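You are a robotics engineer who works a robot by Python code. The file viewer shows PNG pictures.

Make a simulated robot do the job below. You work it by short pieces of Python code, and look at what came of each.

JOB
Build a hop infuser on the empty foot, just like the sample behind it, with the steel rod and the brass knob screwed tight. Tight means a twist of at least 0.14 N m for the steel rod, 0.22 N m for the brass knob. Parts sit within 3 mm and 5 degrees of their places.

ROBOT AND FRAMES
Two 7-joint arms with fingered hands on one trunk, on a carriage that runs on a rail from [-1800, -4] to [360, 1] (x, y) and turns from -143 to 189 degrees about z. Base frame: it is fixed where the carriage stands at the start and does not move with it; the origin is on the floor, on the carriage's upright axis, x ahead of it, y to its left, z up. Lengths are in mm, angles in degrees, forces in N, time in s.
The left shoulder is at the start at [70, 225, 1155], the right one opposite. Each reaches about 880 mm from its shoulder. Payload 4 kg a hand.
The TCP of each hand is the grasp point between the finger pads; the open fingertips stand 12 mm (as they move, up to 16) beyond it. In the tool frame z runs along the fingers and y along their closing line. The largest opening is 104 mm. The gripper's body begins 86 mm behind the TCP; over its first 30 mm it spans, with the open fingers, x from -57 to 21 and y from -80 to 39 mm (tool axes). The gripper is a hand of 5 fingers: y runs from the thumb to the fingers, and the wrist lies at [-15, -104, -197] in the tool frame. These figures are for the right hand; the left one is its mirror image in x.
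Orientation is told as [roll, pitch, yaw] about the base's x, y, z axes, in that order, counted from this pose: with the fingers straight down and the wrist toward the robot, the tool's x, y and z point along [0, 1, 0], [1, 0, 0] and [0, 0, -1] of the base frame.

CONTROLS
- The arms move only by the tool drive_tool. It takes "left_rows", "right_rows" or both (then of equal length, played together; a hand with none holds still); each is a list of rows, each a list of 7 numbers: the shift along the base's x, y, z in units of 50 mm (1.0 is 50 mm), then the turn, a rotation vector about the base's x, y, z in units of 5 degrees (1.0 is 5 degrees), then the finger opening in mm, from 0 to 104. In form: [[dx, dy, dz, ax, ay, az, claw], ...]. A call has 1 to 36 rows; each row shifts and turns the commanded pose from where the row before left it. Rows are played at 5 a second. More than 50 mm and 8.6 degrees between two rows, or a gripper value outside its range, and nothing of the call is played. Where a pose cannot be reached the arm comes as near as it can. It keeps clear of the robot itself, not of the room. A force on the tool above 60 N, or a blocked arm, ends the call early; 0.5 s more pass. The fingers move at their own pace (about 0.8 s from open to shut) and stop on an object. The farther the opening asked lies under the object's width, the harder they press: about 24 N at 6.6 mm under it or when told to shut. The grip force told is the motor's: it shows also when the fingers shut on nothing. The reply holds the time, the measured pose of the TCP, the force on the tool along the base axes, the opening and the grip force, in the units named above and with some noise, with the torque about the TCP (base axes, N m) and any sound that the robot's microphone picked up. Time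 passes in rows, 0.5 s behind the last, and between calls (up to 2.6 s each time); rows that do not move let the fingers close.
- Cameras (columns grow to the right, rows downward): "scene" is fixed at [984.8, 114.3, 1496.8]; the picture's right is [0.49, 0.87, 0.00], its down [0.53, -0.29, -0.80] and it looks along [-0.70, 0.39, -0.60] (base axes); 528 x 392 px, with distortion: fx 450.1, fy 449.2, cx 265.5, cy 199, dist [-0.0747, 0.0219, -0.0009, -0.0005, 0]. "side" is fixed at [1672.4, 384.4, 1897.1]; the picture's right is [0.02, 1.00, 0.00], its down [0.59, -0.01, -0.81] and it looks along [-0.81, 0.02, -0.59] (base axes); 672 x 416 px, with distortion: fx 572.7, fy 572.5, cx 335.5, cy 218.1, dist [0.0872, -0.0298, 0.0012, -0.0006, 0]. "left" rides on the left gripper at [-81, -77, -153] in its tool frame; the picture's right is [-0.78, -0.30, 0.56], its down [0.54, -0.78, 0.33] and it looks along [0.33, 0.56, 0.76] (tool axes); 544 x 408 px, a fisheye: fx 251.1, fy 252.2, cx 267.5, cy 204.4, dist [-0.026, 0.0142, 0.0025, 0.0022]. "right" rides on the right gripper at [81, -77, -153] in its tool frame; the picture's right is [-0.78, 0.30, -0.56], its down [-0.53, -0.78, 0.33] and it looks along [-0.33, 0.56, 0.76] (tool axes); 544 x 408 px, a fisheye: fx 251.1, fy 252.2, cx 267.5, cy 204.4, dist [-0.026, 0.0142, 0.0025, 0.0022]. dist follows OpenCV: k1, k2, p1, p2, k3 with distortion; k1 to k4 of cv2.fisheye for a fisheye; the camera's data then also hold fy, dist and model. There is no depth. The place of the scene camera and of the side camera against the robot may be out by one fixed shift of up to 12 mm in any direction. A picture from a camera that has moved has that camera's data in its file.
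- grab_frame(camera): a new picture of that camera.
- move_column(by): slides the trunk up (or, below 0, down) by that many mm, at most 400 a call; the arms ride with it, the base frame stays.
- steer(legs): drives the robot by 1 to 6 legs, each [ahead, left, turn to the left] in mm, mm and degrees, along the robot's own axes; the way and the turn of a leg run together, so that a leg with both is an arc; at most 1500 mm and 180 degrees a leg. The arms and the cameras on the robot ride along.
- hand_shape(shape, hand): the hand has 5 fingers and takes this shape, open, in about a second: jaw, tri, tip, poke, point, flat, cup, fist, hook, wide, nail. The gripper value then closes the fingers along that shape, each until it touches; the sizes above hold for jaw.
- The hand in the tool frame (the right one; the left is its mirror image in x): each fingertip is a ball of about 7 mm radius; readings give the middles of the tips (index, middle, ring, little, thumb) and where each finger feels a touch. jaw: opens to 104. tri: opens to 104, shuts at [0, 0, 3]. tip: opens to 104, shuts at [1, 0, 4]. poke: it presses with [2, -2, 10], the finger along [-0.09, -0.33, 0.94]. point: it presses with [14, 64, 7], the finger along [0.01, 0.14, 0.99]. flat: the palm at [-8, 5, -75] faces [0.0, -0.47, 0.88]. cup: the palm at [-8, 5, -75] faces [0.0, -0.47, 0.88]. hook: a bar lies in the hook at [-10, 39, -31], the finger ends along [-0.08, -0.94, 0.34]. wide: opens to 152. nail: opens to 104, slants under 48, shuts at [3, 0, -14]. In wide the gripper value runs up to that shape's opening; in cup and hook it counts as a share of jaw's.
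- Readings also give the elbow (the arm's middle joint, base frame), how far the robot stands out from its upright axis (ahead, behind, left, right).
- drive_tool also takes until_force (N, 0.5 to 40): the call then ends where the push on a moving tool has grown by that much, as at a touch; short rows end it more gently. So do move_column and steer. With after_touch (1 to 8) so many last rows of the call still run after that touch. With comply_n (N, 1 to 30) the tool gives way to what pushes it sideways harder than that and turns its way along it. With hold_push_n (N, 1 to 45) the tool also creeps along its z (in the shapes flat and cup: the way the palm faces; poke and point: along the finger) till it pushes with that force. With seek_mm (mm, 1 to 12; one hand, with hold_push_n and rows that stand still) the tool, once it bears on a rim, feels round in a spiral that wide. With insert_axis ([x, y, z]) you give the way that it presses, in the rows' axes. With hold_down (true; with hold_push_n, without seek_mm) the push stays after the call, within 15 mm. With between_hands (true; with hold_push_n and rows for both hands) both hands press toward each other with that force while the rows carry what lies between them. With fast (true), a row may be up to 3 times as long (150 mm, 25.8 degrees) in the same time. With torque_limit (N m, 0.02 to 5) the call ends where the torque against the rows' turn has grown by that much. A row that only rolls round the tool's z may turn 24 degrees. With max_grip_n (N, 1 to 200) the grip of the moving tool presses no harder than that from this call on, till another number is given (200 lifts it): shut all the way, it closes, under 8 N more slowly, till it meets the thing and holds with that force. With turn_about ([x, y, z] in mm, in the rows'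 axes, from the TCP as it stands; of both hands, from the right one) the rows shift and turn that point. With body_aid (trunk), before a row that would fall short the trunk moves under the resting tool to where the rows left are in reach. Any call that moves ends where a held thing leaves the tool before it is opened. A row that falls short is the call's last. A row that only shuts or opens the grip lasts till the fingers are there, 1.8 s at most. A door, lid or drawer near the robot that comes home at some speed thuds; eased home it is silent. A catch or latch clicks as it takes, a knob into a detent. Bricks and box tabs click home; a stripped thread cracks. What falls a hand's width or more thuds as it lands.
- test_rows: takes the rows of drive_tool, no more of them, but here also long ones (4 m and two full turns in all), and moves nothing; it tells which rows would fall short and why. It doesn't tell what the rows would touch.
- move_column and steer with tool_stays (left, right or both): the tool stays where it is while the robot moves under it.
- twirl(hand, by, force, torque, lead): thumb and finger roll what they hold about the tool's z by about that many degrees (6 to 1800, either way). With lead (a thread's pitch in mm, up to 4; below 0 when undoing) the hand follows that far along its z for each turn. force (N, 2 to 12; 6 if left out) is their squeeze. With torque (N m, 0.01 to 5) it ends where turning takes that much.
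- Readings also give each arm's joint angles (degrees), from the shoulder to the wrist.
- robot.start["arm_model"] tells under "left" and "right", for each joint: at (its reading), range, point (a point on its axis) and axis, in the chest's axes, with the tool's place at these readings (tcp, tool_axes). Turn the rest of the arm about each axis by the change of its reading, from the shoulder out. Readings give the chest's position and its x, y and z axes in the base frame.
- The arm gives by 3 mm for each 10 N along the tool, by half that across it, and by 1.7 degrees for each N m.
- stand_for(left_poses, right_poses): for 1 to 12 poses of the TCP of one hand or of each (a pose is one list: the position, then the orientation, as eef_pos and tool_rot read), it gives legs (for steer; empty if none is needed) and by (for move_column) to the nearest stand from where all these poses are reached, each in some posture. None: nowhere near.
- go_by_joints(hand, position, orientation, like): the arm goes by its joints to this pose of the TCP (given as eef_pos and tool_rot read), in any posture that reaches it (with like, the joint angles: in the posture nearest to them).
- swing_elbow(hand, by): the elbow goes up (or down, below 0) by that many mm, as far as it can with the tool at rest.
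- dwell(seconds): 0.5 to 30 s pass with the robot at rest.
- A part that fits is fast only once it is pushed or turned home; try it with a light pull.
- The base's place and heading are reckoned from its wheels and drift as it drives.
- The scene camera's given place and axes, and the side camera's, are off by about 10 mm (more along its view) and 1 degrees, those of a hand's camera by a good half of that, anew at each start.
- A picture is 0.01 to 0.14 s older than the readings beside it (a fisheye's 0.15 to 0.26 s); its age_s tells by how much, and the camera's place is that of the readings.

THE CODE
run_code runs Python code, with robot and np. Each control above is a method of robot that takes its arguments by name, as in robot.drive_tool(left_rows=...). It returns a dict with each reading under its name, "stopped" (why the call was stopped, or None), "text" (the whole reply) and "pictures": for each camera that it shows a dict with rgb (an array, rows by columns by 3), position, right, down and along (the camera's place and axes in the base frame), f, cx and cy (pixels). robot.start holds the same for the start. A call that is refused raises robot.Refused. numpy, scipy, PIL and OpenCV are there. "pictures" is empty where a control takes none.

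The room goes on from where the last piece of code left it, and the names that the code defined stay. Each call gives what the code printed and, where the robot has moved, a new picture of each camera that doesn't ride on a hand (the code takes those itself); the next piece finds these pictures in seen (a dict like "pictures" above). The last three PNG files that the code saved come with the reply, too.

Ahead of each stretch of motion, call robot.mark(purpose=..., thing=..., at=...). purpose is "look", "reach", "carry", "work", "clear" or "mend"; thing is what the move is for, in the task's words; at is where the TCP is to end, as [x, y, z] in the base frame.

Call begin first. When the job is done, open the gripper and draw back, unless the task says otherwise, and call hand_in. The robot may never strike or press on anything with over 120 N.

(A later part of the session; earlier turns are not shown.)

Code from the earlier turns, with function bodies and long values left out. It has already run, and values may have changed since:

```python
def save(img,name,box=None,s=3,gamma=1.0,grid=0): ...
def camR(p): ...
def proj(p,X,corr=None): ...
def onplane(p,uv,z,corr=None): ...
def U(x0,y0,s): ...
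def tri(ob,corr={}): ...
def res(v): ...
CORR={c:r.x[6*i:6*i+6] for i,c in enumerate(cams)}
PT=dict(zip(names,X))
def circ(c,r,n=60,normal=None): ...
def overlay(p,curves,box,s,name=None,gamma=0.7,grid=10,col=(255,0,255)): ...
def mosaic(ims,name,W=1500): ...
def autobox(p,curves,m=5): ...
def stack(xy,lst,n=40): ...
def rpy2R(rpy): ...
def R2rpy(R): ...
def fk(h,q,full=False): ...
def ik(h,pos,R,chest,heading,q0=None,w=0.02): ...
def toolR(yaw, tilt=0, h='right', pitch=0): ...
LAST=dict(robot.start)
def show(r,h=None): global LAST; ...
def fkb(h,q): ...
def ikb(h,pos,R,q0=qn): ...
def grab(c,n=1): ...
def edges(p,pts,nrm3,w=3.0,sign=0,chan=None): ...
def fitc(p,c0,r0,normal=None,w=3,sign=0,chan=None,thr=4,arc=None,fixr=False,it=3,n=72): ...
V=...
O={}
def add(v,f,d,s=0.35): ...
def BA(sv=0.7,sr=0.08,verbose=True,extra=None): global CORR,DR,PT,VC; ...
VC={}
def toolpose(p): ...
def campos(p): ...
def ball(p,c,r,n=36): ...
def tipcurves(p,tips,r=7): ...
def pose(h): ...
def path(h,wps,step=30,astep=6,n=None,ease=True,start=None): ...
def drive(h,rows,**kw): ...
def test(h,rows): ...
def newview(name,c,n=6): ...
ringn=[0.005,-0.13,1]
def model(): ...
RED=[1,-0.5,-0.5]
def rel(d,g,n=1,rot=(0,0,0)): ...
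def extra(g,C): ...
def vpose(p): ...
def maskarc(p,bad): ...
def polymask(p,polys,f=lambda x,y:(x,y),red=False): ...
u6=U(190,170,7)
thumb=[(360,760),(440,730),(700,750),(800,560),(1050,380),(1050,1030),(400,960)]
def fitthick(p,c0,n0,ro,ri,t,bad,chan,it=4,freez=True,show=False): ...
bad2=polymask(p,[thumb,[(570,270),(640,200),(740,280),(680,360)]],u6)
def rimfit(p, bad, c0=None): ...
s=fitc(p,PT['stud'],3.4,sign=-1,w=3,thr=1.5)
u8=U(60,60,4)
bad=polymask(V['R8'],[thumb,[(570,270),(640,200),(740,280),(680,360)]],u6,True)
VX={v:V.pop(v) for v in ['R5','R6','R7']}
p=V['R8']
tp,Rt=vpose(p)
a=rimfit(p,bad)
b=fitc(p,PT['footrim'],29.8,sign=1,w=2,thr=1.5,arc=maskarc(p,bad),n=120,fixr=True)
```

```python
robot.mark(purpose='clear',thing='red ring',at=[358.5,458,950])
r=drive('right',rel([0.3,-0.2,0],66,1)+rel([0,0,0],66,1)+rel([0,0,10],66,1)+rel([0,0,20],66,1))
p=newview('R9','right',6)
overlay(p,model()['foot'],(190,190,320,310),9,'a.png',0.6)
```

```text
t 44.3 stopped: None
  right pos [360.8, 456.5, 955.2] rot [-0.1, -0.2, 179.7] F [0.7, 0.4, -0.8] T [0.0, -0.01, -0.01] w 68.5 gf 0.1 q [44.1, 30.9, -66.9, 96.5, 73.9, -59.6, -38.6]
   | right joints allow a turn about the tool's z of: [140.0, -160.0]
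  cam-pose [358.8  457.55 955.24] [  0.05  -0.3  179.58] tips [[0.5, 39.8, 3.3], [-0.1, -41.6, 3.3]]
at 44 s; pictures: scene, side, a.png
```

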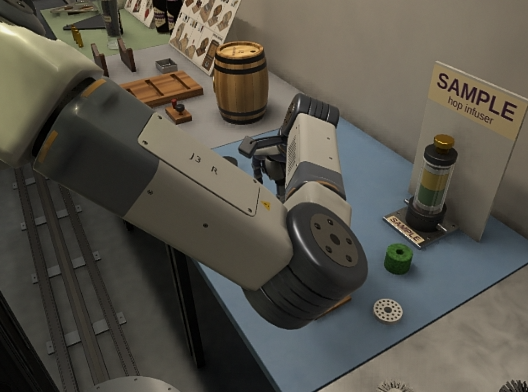

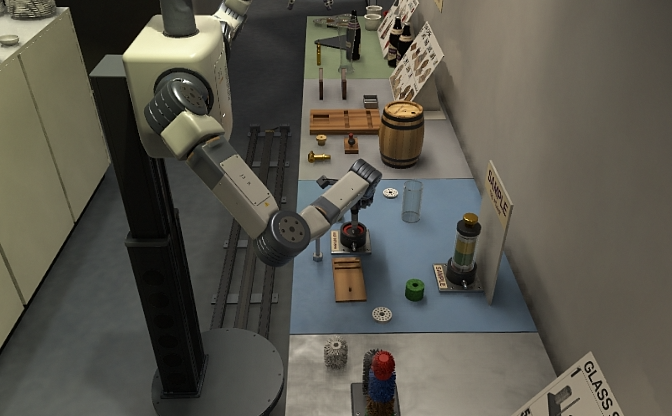

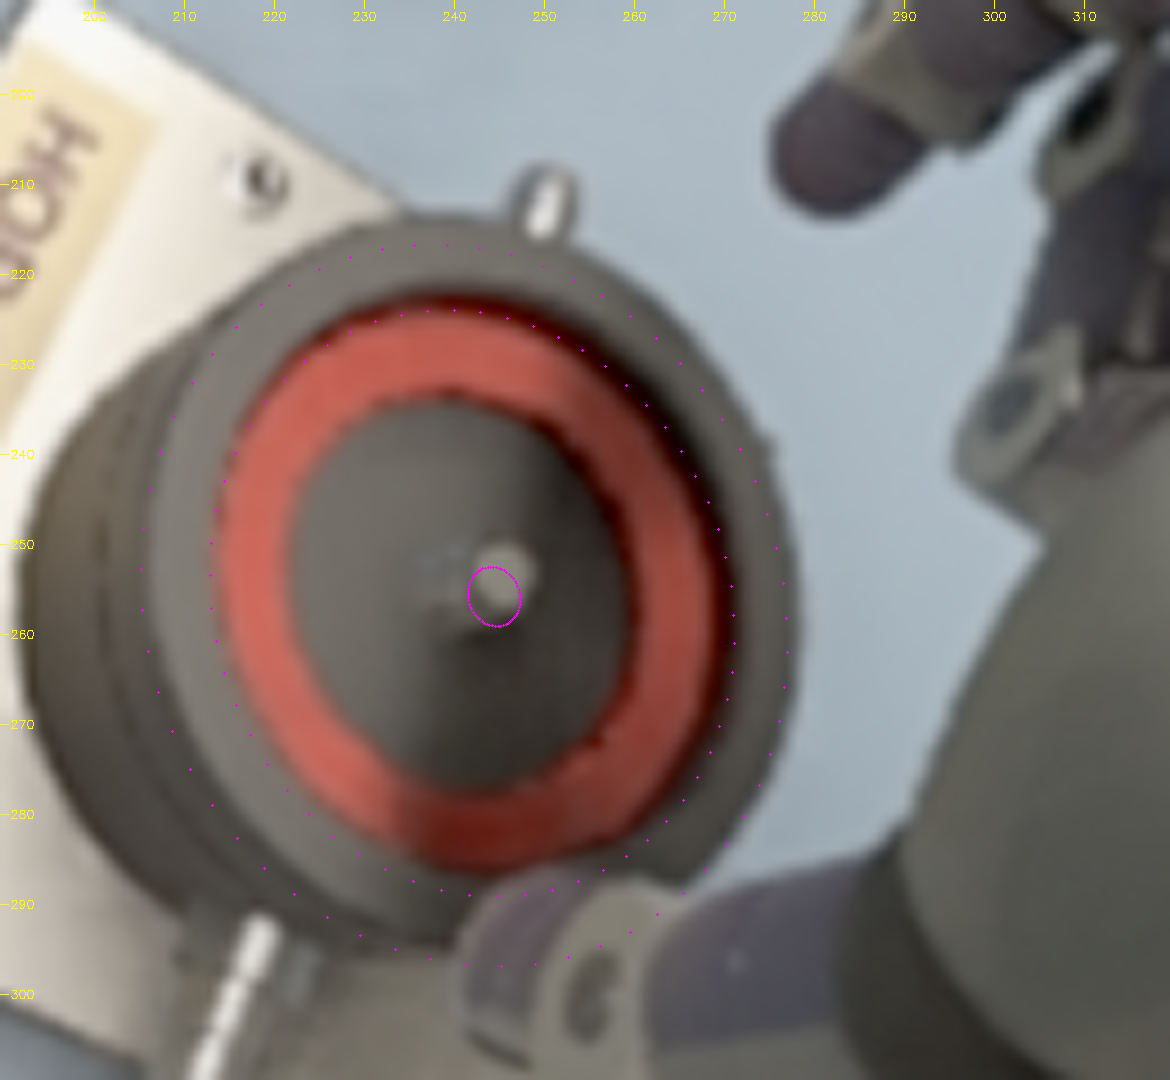

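```python
p=V['R9']; u9=U(190,190,9); th9=[(450,960),(520,860),(700,870),(900,820),(1170,500),(1170,1080),(450,1080)]
b9=polymask(p,[th9],u9)
a=fitc(p,PT['footrim']+[-1.8,0,0],37,w=2.5,thr=1.5,arc=maskarc(p,b9),n=120); print('outer',a['c'],a['r'])
s=fitc(p,PT['stud']+[-1.8,0,0],3.4,sign=-1,w=2.5,thr=1.5); print('stud',s['c'],s['r'])
for z in (901,903,905,907):
    b=fitc(p,[a['c'][0],a['c'][1],z],21,chan=RED,sign=1,w=4,thr=2,n=120); print(z,'hole',b['c'],b['r'],b['med'])
# floor depth of the empty recess in an earlier picture
q=VX['R6']; 
i1=overlay(q,[circ([358.25,456.7,z],29.8,90) for z in (909.7,900)],(240,210,300,290),9,None,0.5)
sd=grab('side',8); sd['corr']=CORR['side']
i2=overlay(sd,[circ([358.8,457.8,904],r,30) for r in (21.3,28.7)],(335,215,372,250),20,None,0.6)
i3=overlay(p,[circ([a['c'][0],a['c'][1],904],r,60) for r in (21.3,28.7)]+[circ(a['c'],29.8,40)],(205,212,282,297),10,None,0.6,col=(0,255,255))
mosaic([i1,i2,i3],'a.png',1400)
```

```text
outer [355.62 458.27 909.95] 37.84705833658034
stud [356.25 458.06 911.3 ] 3.0956885195930326
901 hole [355.2  459.32 901.  ] 21.262945209910985 0.12954511648642464
903 hole [356.01 458.5  903.  ] 21.05600712147172 0.12954417793489417
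905 hole [356.83 457.67 905.  ] 20.84906265010799 0.1295457162319005
907 hole [357.64 456.85 907.  ] 20.642125683853674 0.12952282436994875
at 44 s; pictures: a.png
```

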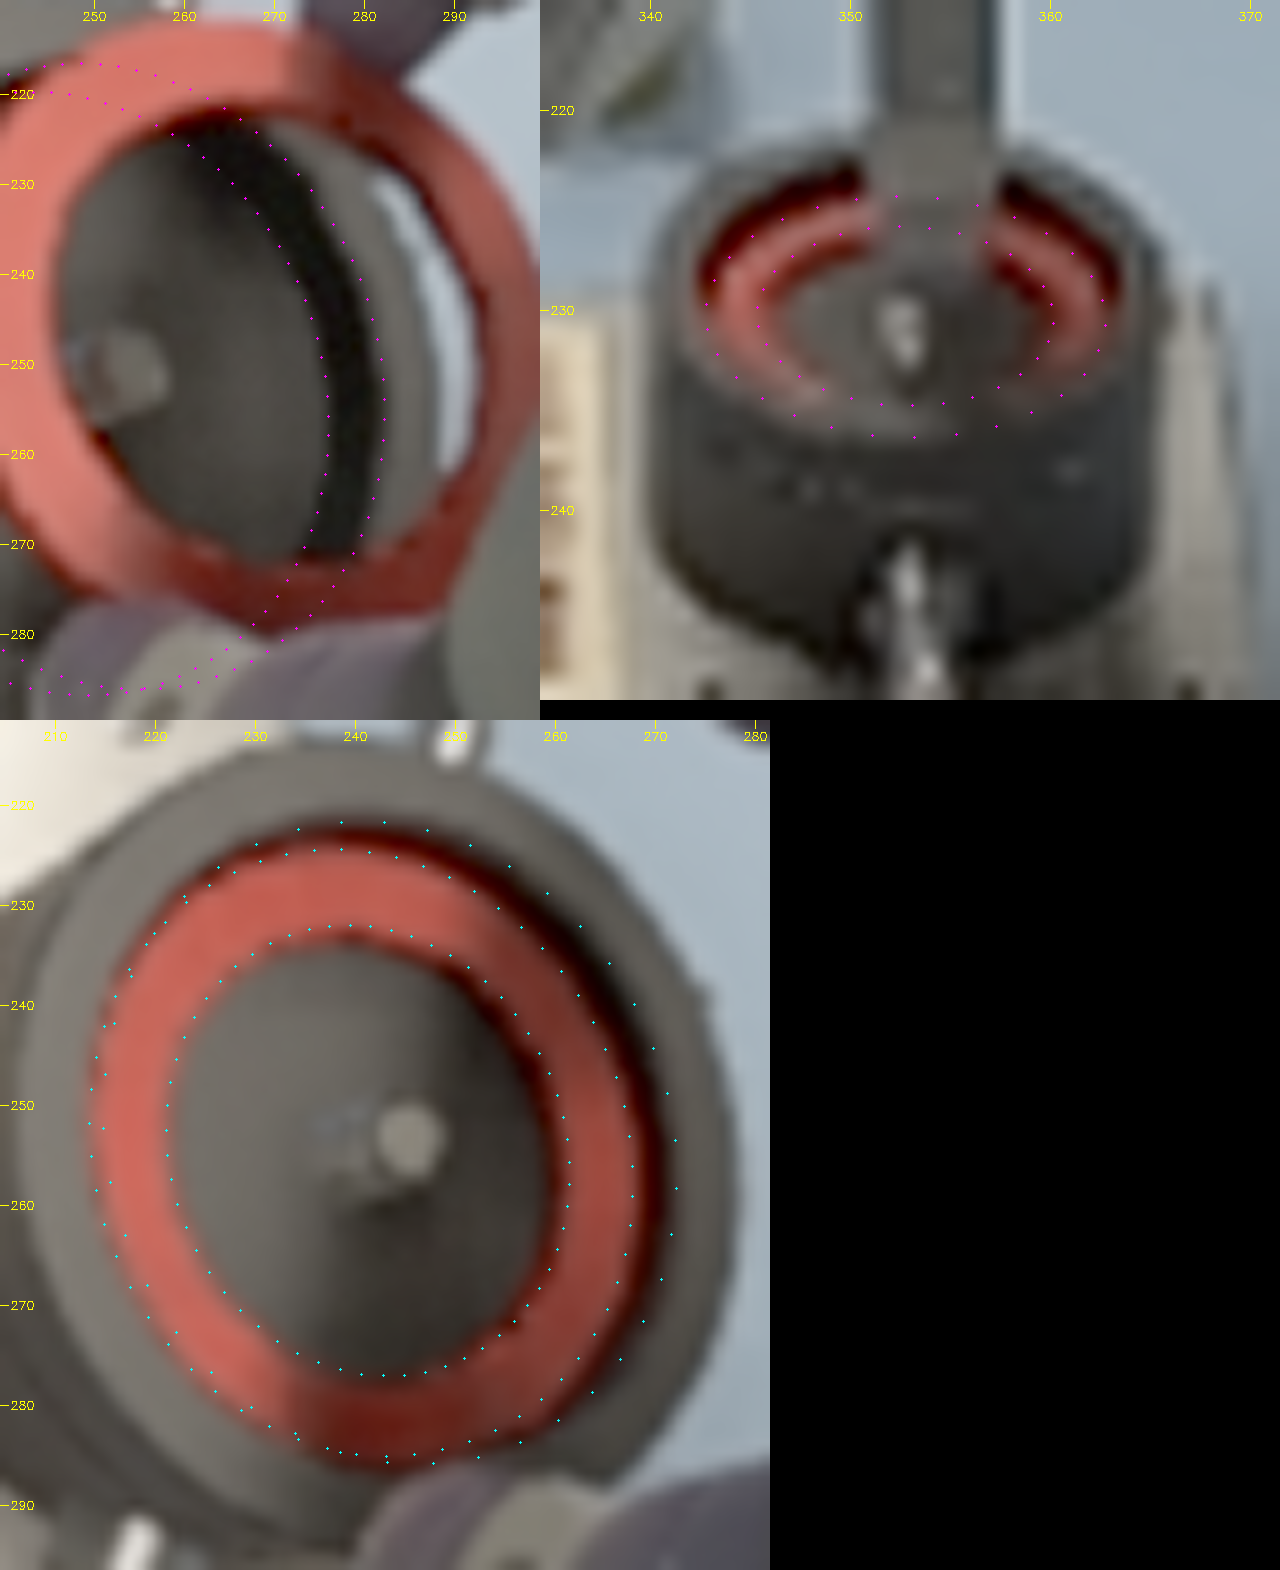

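```python
V.pop('R9',None)
def est(h):
    p,R=pose(h); return (p+np.array(LAST[h+'_eef_pos']))/2,R
ROD=PT['rodtop'].copy()
st=(np.array([360.6,457.0,955.2]),est('right')[1])
rows=path('right',[([368,445,1020],toolR(175),55),([410,385,1050],toolR(163),42),([ROD[0],ROD[1],1036],toolR(158),36)],step=25,start=st)
test('right',rows)
robot.mark(purpose='reach',thing='steel rod',at=[ROD[0],ROD[1],1036])
r=drive('right',rows)
p=newview('R10','right',6)
overlay(p,model()['rod']+model()['pts']+model()['foot'],(120,100,380,360),5,'a.png',0.7)
```

```text
10 rows: every row is in reach
right fingertips at the last pose, as now bent (base frame): [[390.0, 372.0, 1031.0], [434.0, 364.0, 1082.0], [443.0, 377.0, 1091.0], [448.0, 387.0, 1097.0], [467.0, 341.0, 1032.0]]
t 46.8 stopped: None
  right pos [427.6, 356.3, 1034.0] rot [-0.4, 0.0, 158.5] F [-1.0, 0.6, 0.3] T [-0.04, -0.01, -0.01] w 37.3 gf 0.1 q [35.3, 51.7, -60.8, 133.1, 54.3, -61.3, 1.6]
   | right joints allow a turn about the tool's z of: [80.0, -210.0]
  cam-pose [ 426.13  357.24 1033.84] [ -0.35   0.05 158.32] tips [[-0.6, 24.6, 4.7], [0.1, -26.0, 3.1]]
at 47 s; pictures: scene, side, a.png
```

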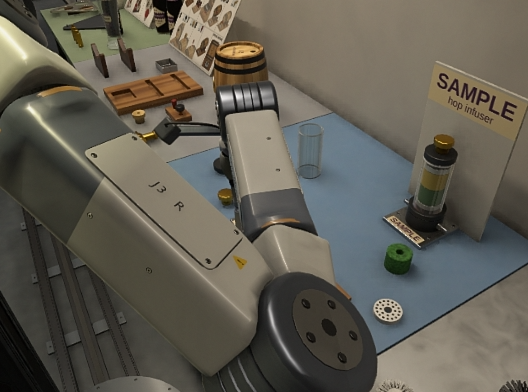

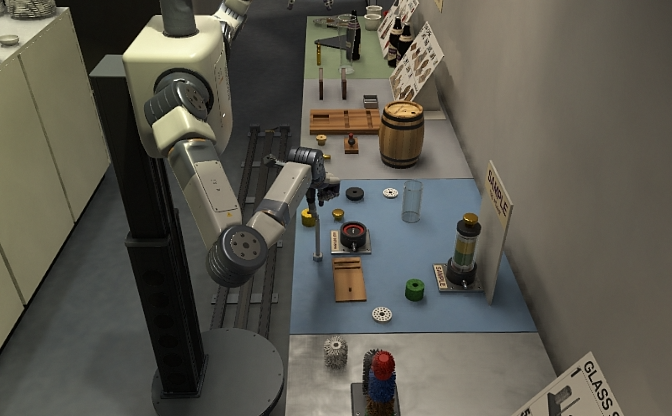

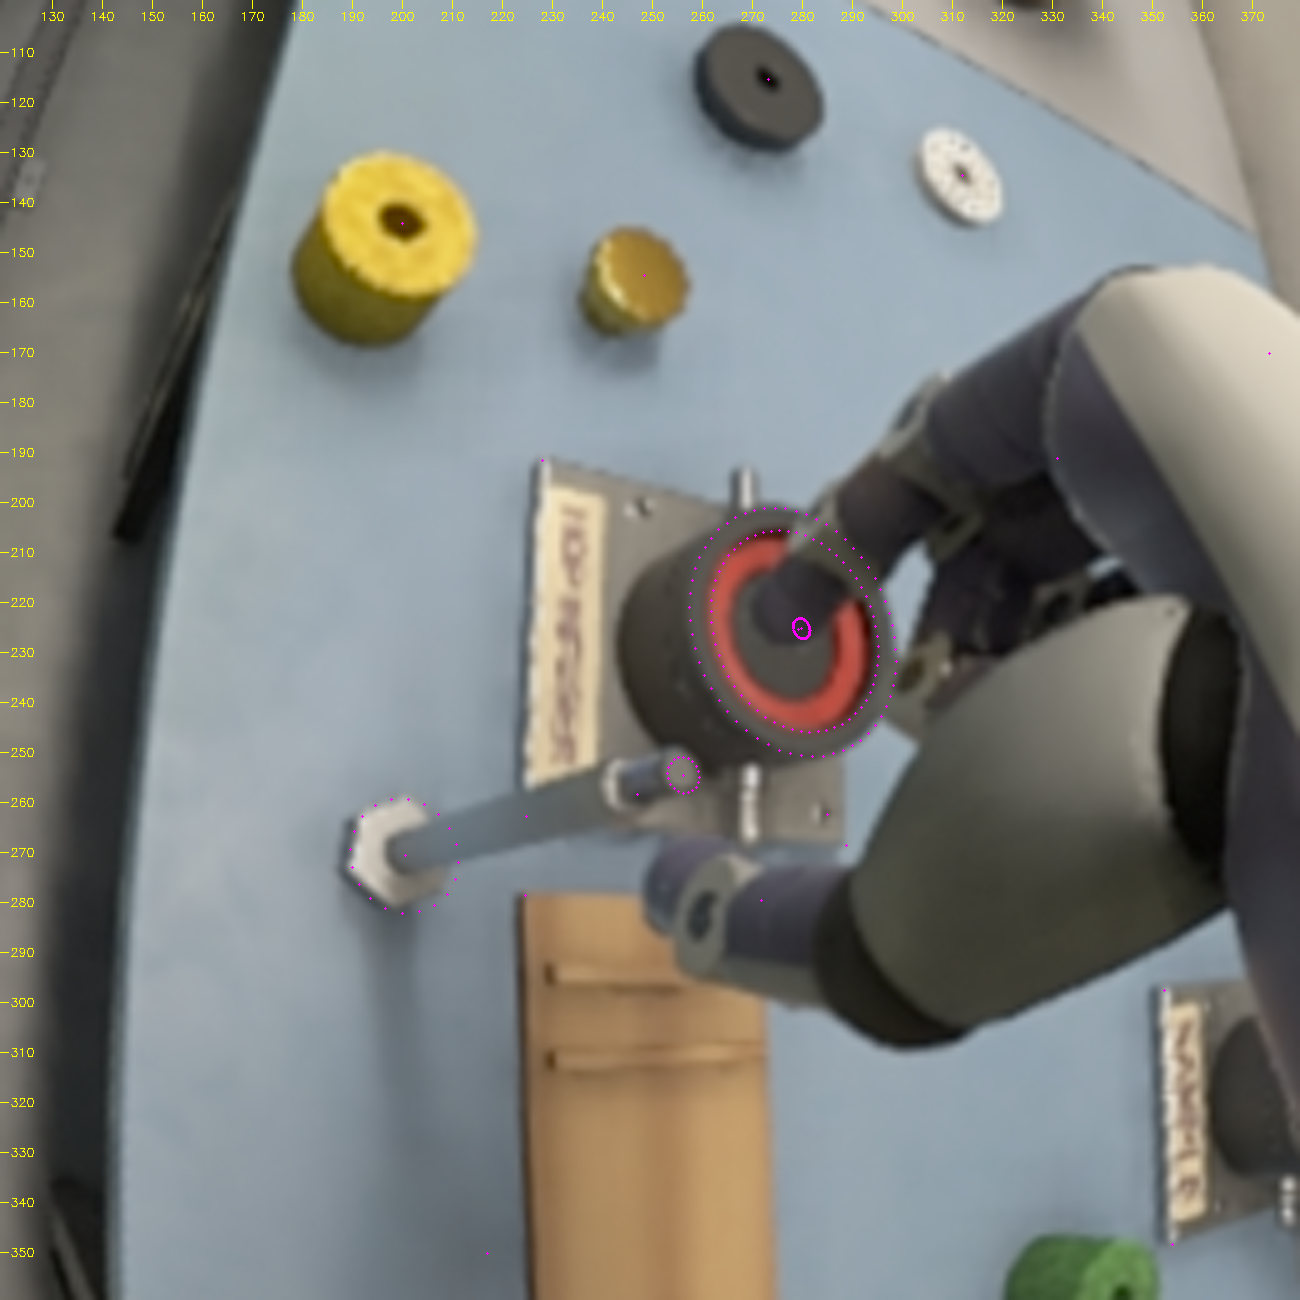

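```python
u10=U(120,100,5)
add('R10',u10,dict(yellow=(402,220),cap=(767,77),sieveB=(961,173),knob=(645,274),pl1=(539,456),pl3=(845,843),sc3=(823,811),b1=(521,893),rodtop=(677,770),hextop=(399,851),spl1=(1158,984),spl2=(1168,1248)),0.35)
p=V['R10']
BA(sv=1.0,sr=0.12,extra=extra,verbose=False); print(CORR['right'],VC['R10'])
tp,Rt=vpose(p); print('tcp',tp,R2rpy(Rt),'rodtop',PT['rodtop'],'hex',PT['hextop'],'in tool',Rt.T@(PT['rodtop']-tp))
rp=PT['rodtop']
overlay(p,stack(rp,[(rp[2],6.6),(rp[2]-15,11),(rp[2]-60,11),(PT['hextop'][2],11),(PT['hextop'][2],28)],20),(185,240,270,290),14,'a.png',0.7)
```

```text
[-2.83  1.79 -1.13 -0.37 -0.1  -0.14] [ 0.44  0.57  0.21  0.06 -0.08  0.07]
tcp [ 426.66  357.91 1034.09] [ -0.43   0.1  158.39] rodtop [ 428.94  356.33 1012.07] hex [428.95 356.26 874.41] in tool [ 0.79 -2.66 22.02]
at 47 s; pictures: a.png
```

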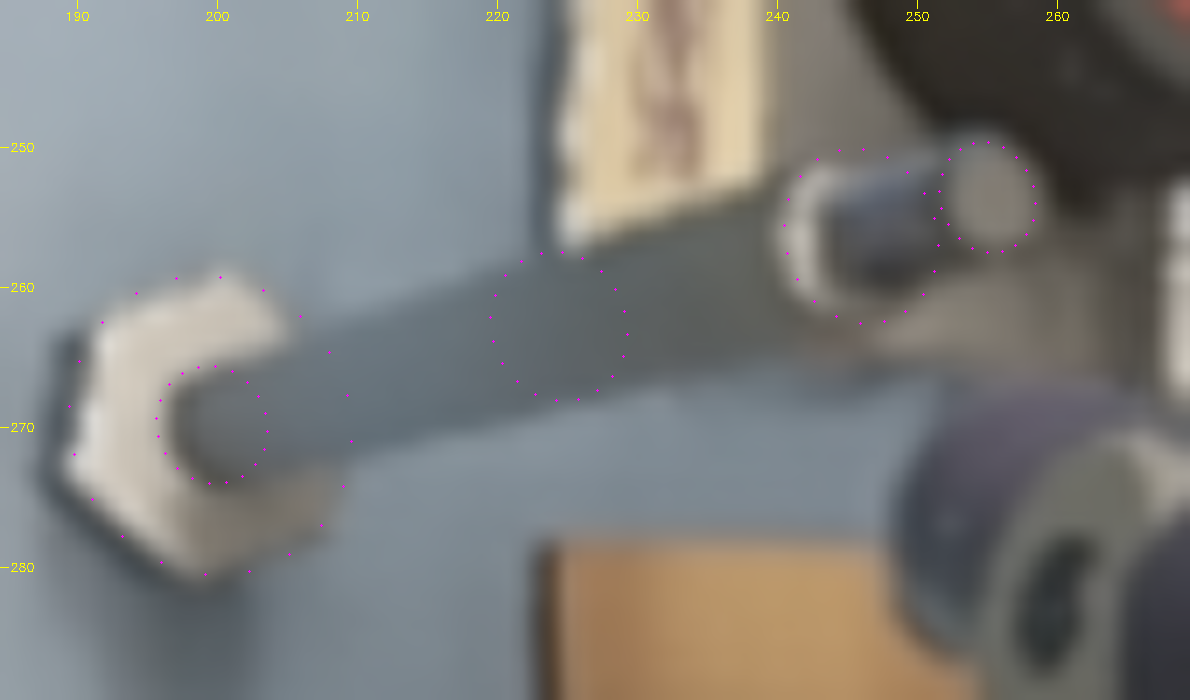

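```python
robot.mark(purpose='reach',thing='steel rod',at=[429,356.3,990])
rows=path('right',[([428.8,356.6,1015],toolR(158.4),32),([428.9,356.6,990],None,26)],step=10,start=(tp,Rt))
r=drive('right',rows)
p=newview('R11','right',6)
def rodcurves(b,u=(0,0,1)):
    u=np.array(u,float); u/=np.linalg.norm(u); b=np.array(b,float)
    return [circ(b+u*z,d/2,24,u) for z,d in [(152.3,6.6),(137.3,10.8),(100,10.8),(60,10.8),(14.8,10.8),(14.8,28)]]
overlay(p,rodcurves([429,356.3,859.7]),(190,200,320,300),9,'a.png',0.7)
```

```text
t 48.5 stopped: None
  right pos [428.9, 356.2, 990.0] rot [0.1, 0.0, 158.5] F [-0.4, -0.2, 0.1] T [-0.01, -0.01, 0.02] w 24.9 gf 0.1 q [31.0, 51.5, -63.0, 128.5, 51.0, -55.8, -1.8]
   | right joints allow a turn about the tool's z of: [120.0, -220.0]
  cam-pose [428.79 355.76 989.03] [  0.16   0.03 158.49] tips [[0.5, 19.9, 4.7], [-0.5, -20.7, 3.1]]
at 49 s; pictures: scene, side, a.png
```

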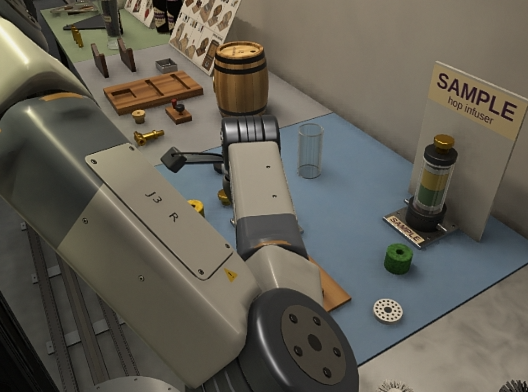

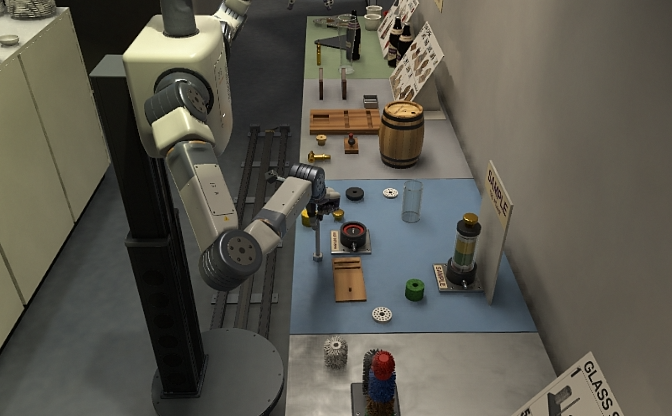

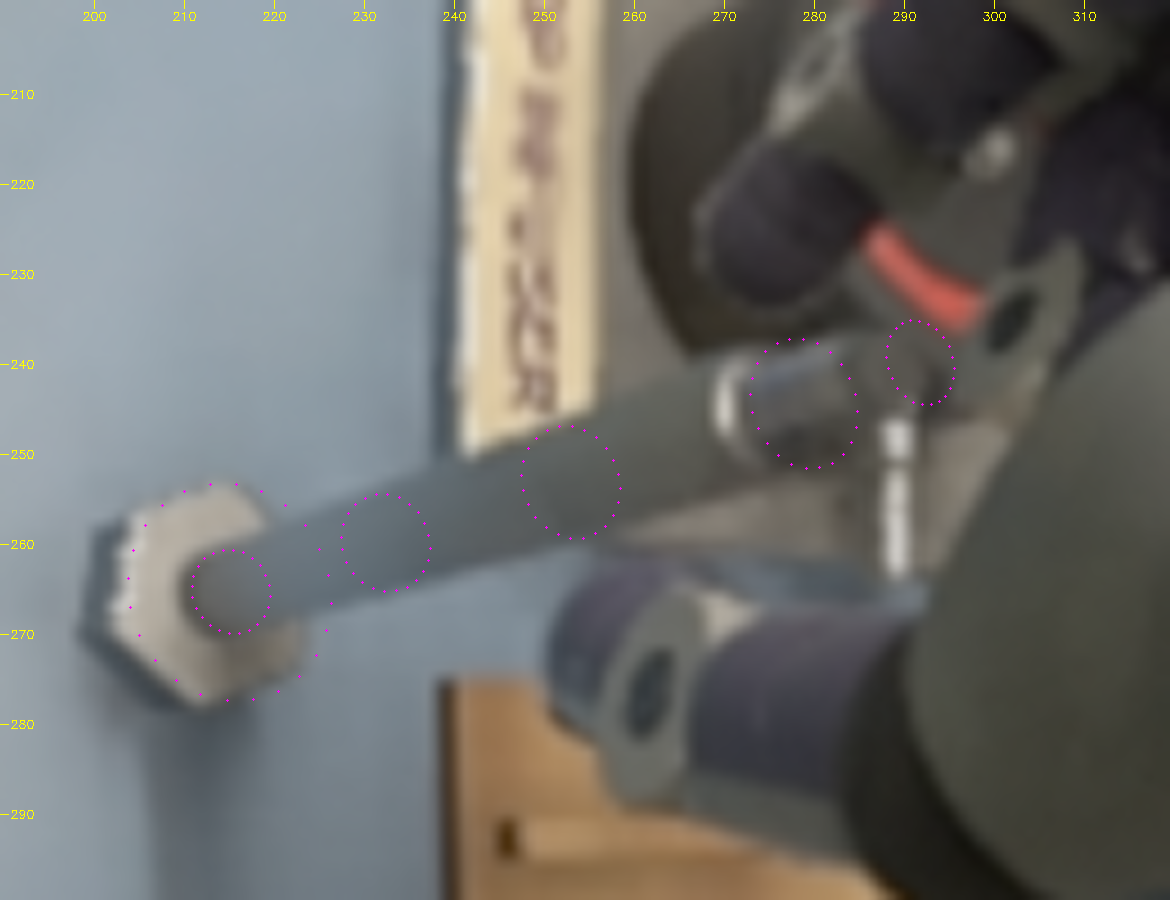

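```python
p=V['R11']
i1=overlay(p,model()['pts'],(180,85,400,205),6,None,0.7,col=(255,0,0))
i2=save(p['f32'],None,(255,215,310,270),12,0.55,10)
i3=save(p['f32'],None,(235,270,390,408),4,0.7,10)
mosaic([i1,i2,i3],'a.png',1400)
```

```text
at 49 s; pictures: a.png
```

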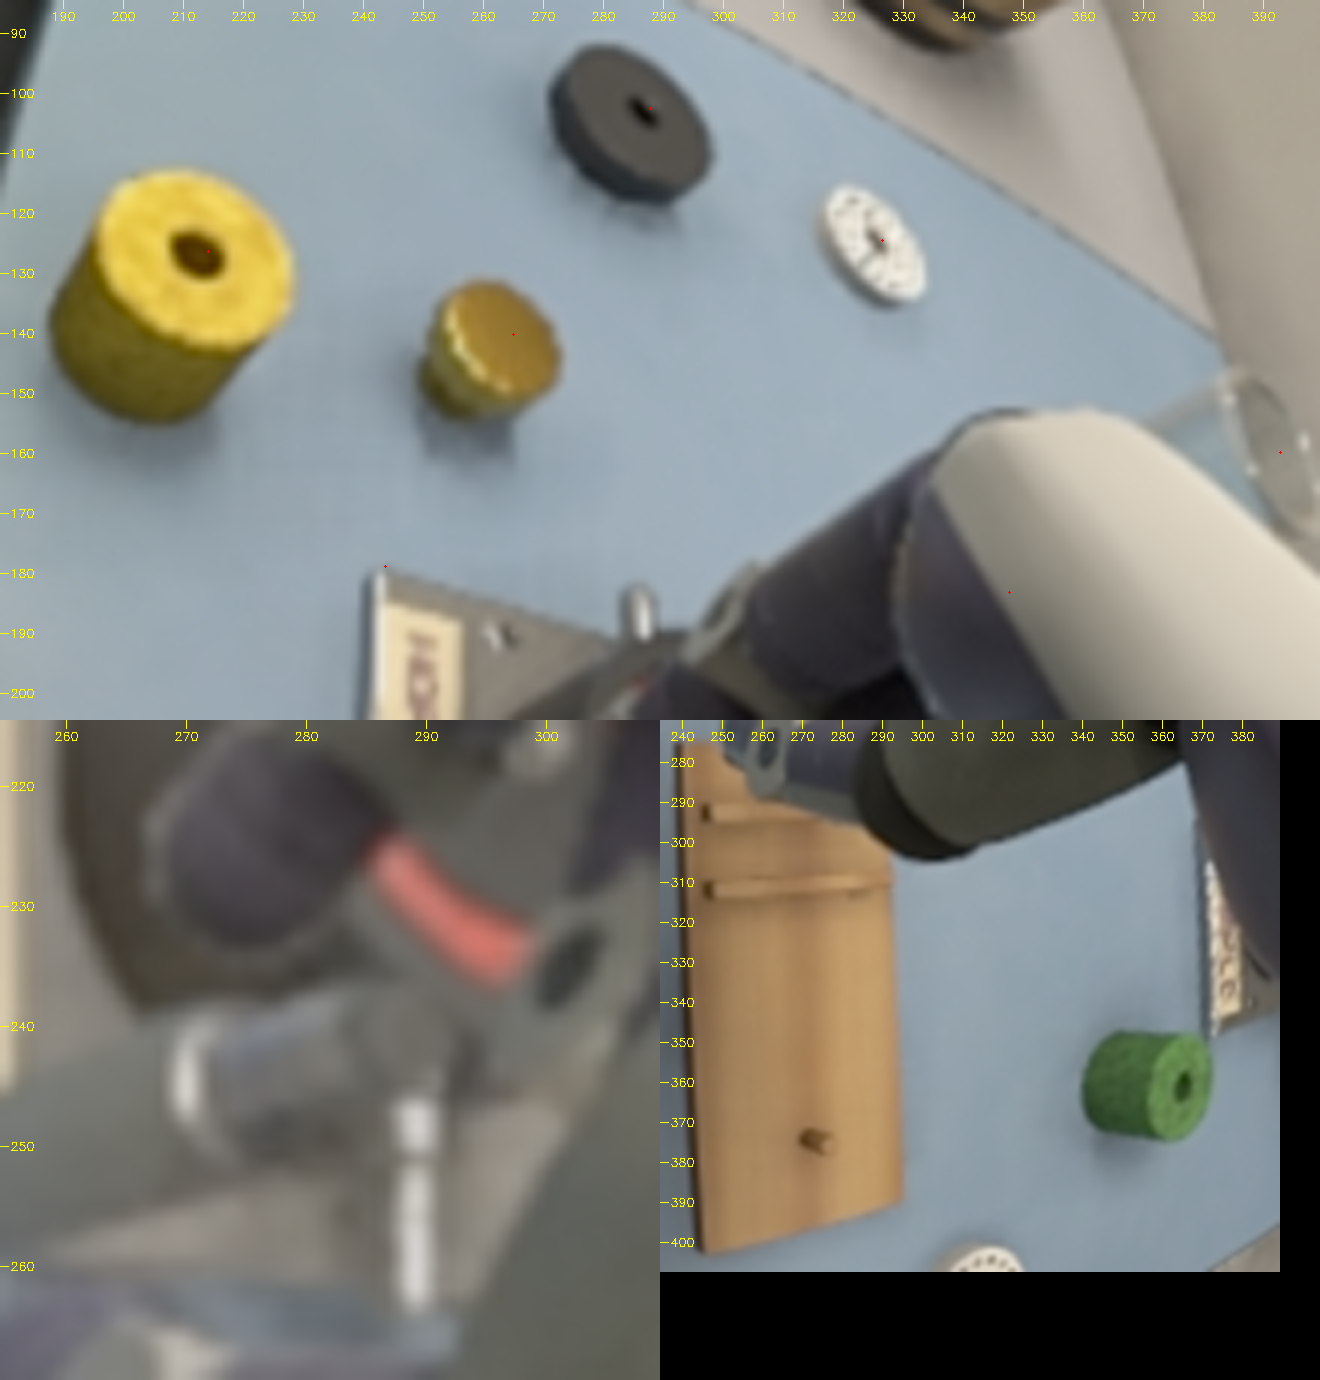

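```python
add('R11',U(180,85,6),dict(yellow=(198,255),cap=(643,112),sieveB=(878,242),knob=(503,337),pl1=(377,571)),0.35)
add('R11',U(190,200,9),dict(hextop=(222,592),b1=(455,680)),0.35)
add('R11',U(255,215,12),dict(rodtop=(400,312)),0.5)
add('R11',U(235,270,4),dict(b3=(46,534),b4=(245,480),green=(524,367),spl2=(553,316)),0.4)
BA(sv=1.0,sr=0.12,extra=extra,verbose=False); print(CORR['right'],VC['R11'])
tp,Rt=vpose(p); print('tcp',tp,R2rpy(Rt),'rodtop',PT['rodtop'],'in tool',Rt.T@(PT['rodtop']-tp))
tc=tipcurves(p,np.array(LAST['right_fingertips'])[[0,4]],6.5)
overlay(p,rodcurves([*PT['rodtop'][:2],859.7])+tc,(235,205,310,295),12,'a.png',0.6)
```

```text
[-2.65  1.75 -1.2  -0.37 -0.11 -0.13] [-0.22  0.89  1.65 -0.    0.04 -0.03]
tcp [428.51 356.66 990.7 ] [  0.18  -0.01 158.46] rodtop [ 428.92  356.22 1011.83] in tool [  0.32  -0.54 -21.13]
at 49 s; pictures: a.png
```

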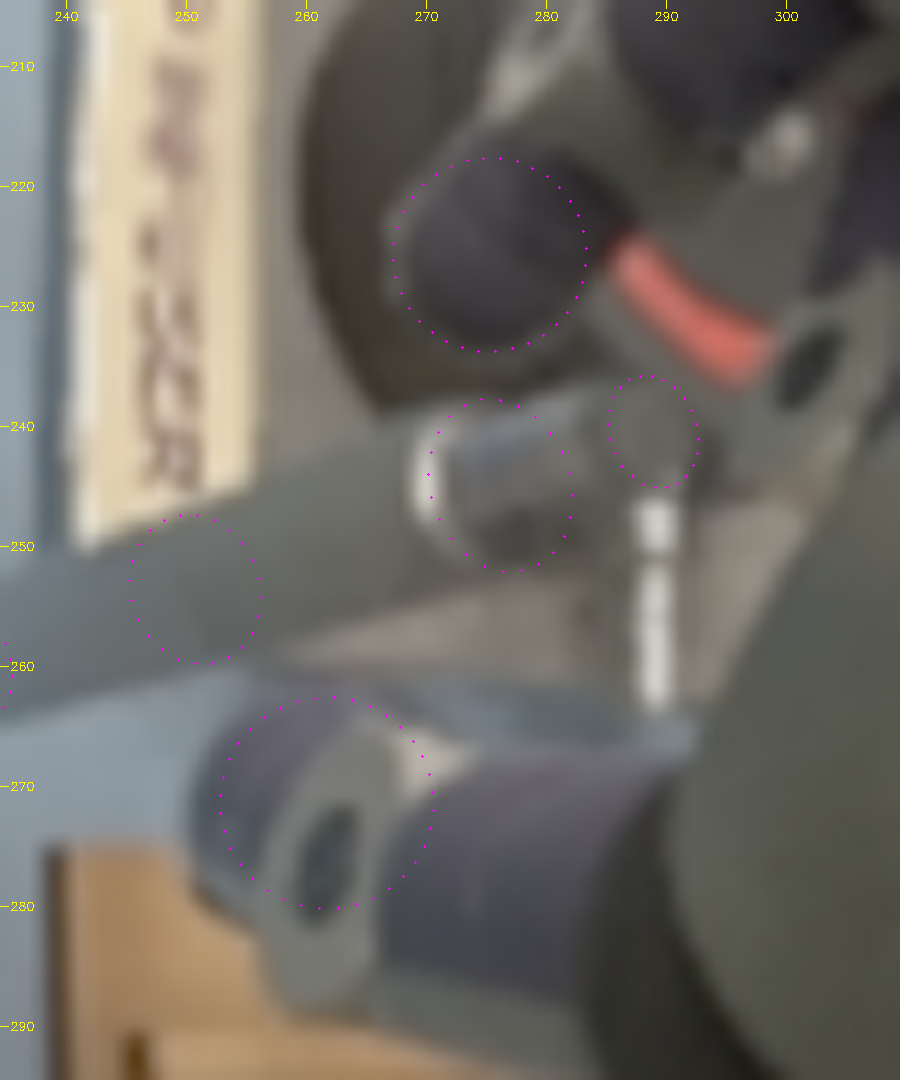

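```python
robot.mark(purpose='reach',thing='steel rod',at=[429,356.3,990])
r=drive('right',rel([0,0,0],0,1),max_grip_n=14)
p=grab('right',3); i1=overlay(p,rodcurves([*PT['rodtop'][:2],859.7]),(190,200,320,300),6,None,0.7)
if r['right_grip_width']>5:
    robot.mark(purpose='carry',thing='steel rod',at=[358.8,457.8,1052])
    rows=path('right',[([428,358,1020],None,0),([410,384,1056],None,0),([372,440,1062],None,0),([358.8,457.8,1053],toolR(152),0)],step=16,start=(tp,Rt))
    r=drive('right',rows)
    p=newview('R12','right',6)
    tp,Rt=vpose(p)
    i2=overlay(p,rodcurves(tp+Rt@[0.3,-0.5,131],-Rt[:,2])+model()['foot'],(170,200,320,320),6,None,0.7)
    mosaic([i1,i2],'a.png',1700)
```

```text
t 50.1 stopped: None
  right pos [429.1, 356.0, 989.8] rot [0.1, 0.0, 158.5] F [0.1, -0.4, -0.3] T [0.04, 0.01, 0.02] w 6.3 gf 7.7 q [31.0, 51.5, -63.0, 128.5, 51.0, -55.7, -1.8]
   | left_mean force: [-0.03, 0.02, -0.07]
   | right_mean force: [0.07, 0.15, 0.14]
   | right_touch: [[6.4, 5.2, 3.1], -, -, -, [-3.2, -2.8, 1.4]]
   | right joints allow a turn about the tool's z of: [120.0, -220.0]
  cam-pose [428.97 355.58 988.75] [  0.16   0.02 158.49] tips [[9.2, 7.4, 4.1], [-5.9, -6.8, 0.3]]
t 53.2 stopped: None
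  right pos [359.6, 456.3, 1053.3] rot [0.2, 0.1, 151.8] F [-0.5, -0.1, -1.3] T [0.02, 0.02, -0.01] w 5.8 gf 14.5 q [46.3, 34.0, -61.4, 115.4, 54.3, -67.8, 6.2]
   | right_touch: [[2.9, 5.8, 4.5], -, -, -, [1.6, -5.7, 3.4]]
   | right joints allow a turn about the tool's z of: [80.0, -190.0]
  cam-pose [ 359.32  457.   1053.19] [  0.28   0.01 151.78] tips [[1.7, 9.8, 3.7], [2.3, -10.9, 2.6]]
at 53 s; pictures: scene, side, a.png
```

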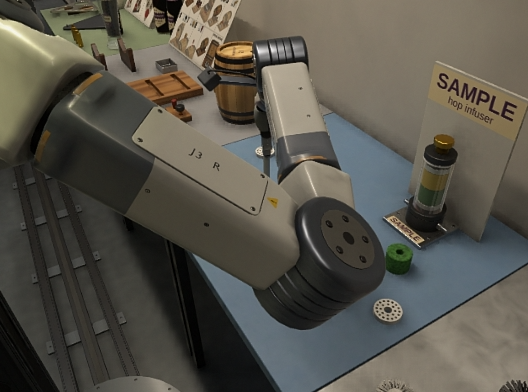

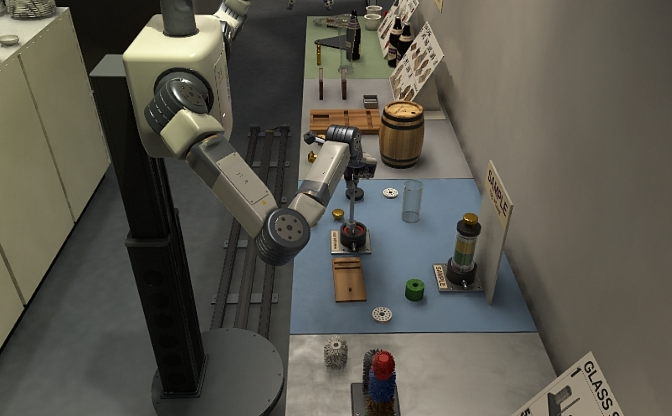

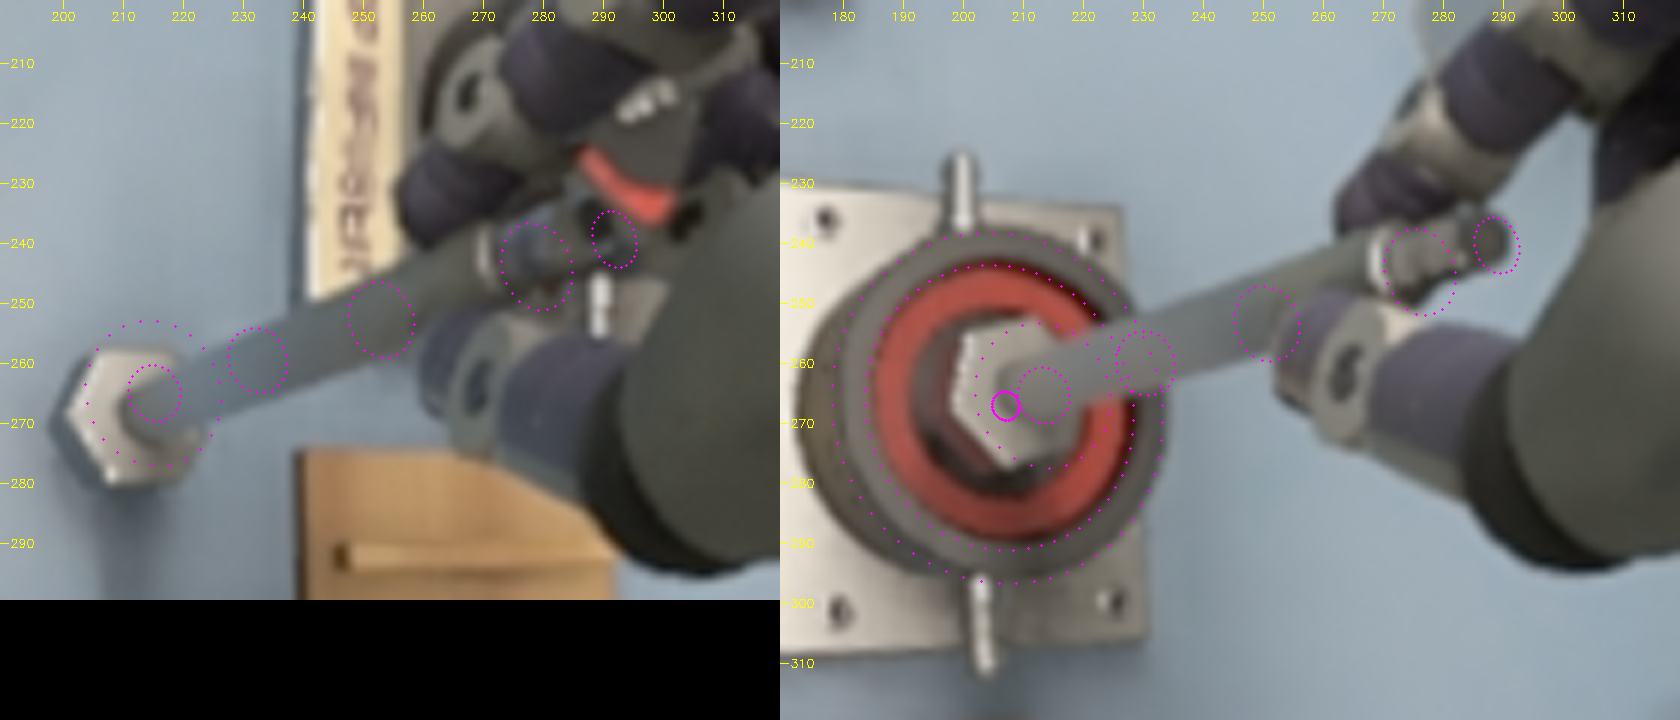

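```python
p=V['R12']
i1=save(p['f32'],None,(140,215,245,320),10,0.7,10)
i2=save(p['f32'],None,(255,222,300,262),10,0.6,10)
sd=grab('side',8); sd['corr']=CORR['side']
i3=overlay(sd,rodcurves(tp+Rt@[2.2,0,131],-Rt[:,2])+model()['foot'],(330,160,375,250),10,None,0.7)
mosaic([i1,i3,i2],'a.png',1600)
overlay(p,model()['pts'],(60,60,400,408),4,'b.png',0.7,grid=20,col=(255,0,0))
```

```text
at 53 s; pictures: a.png, b.png
```

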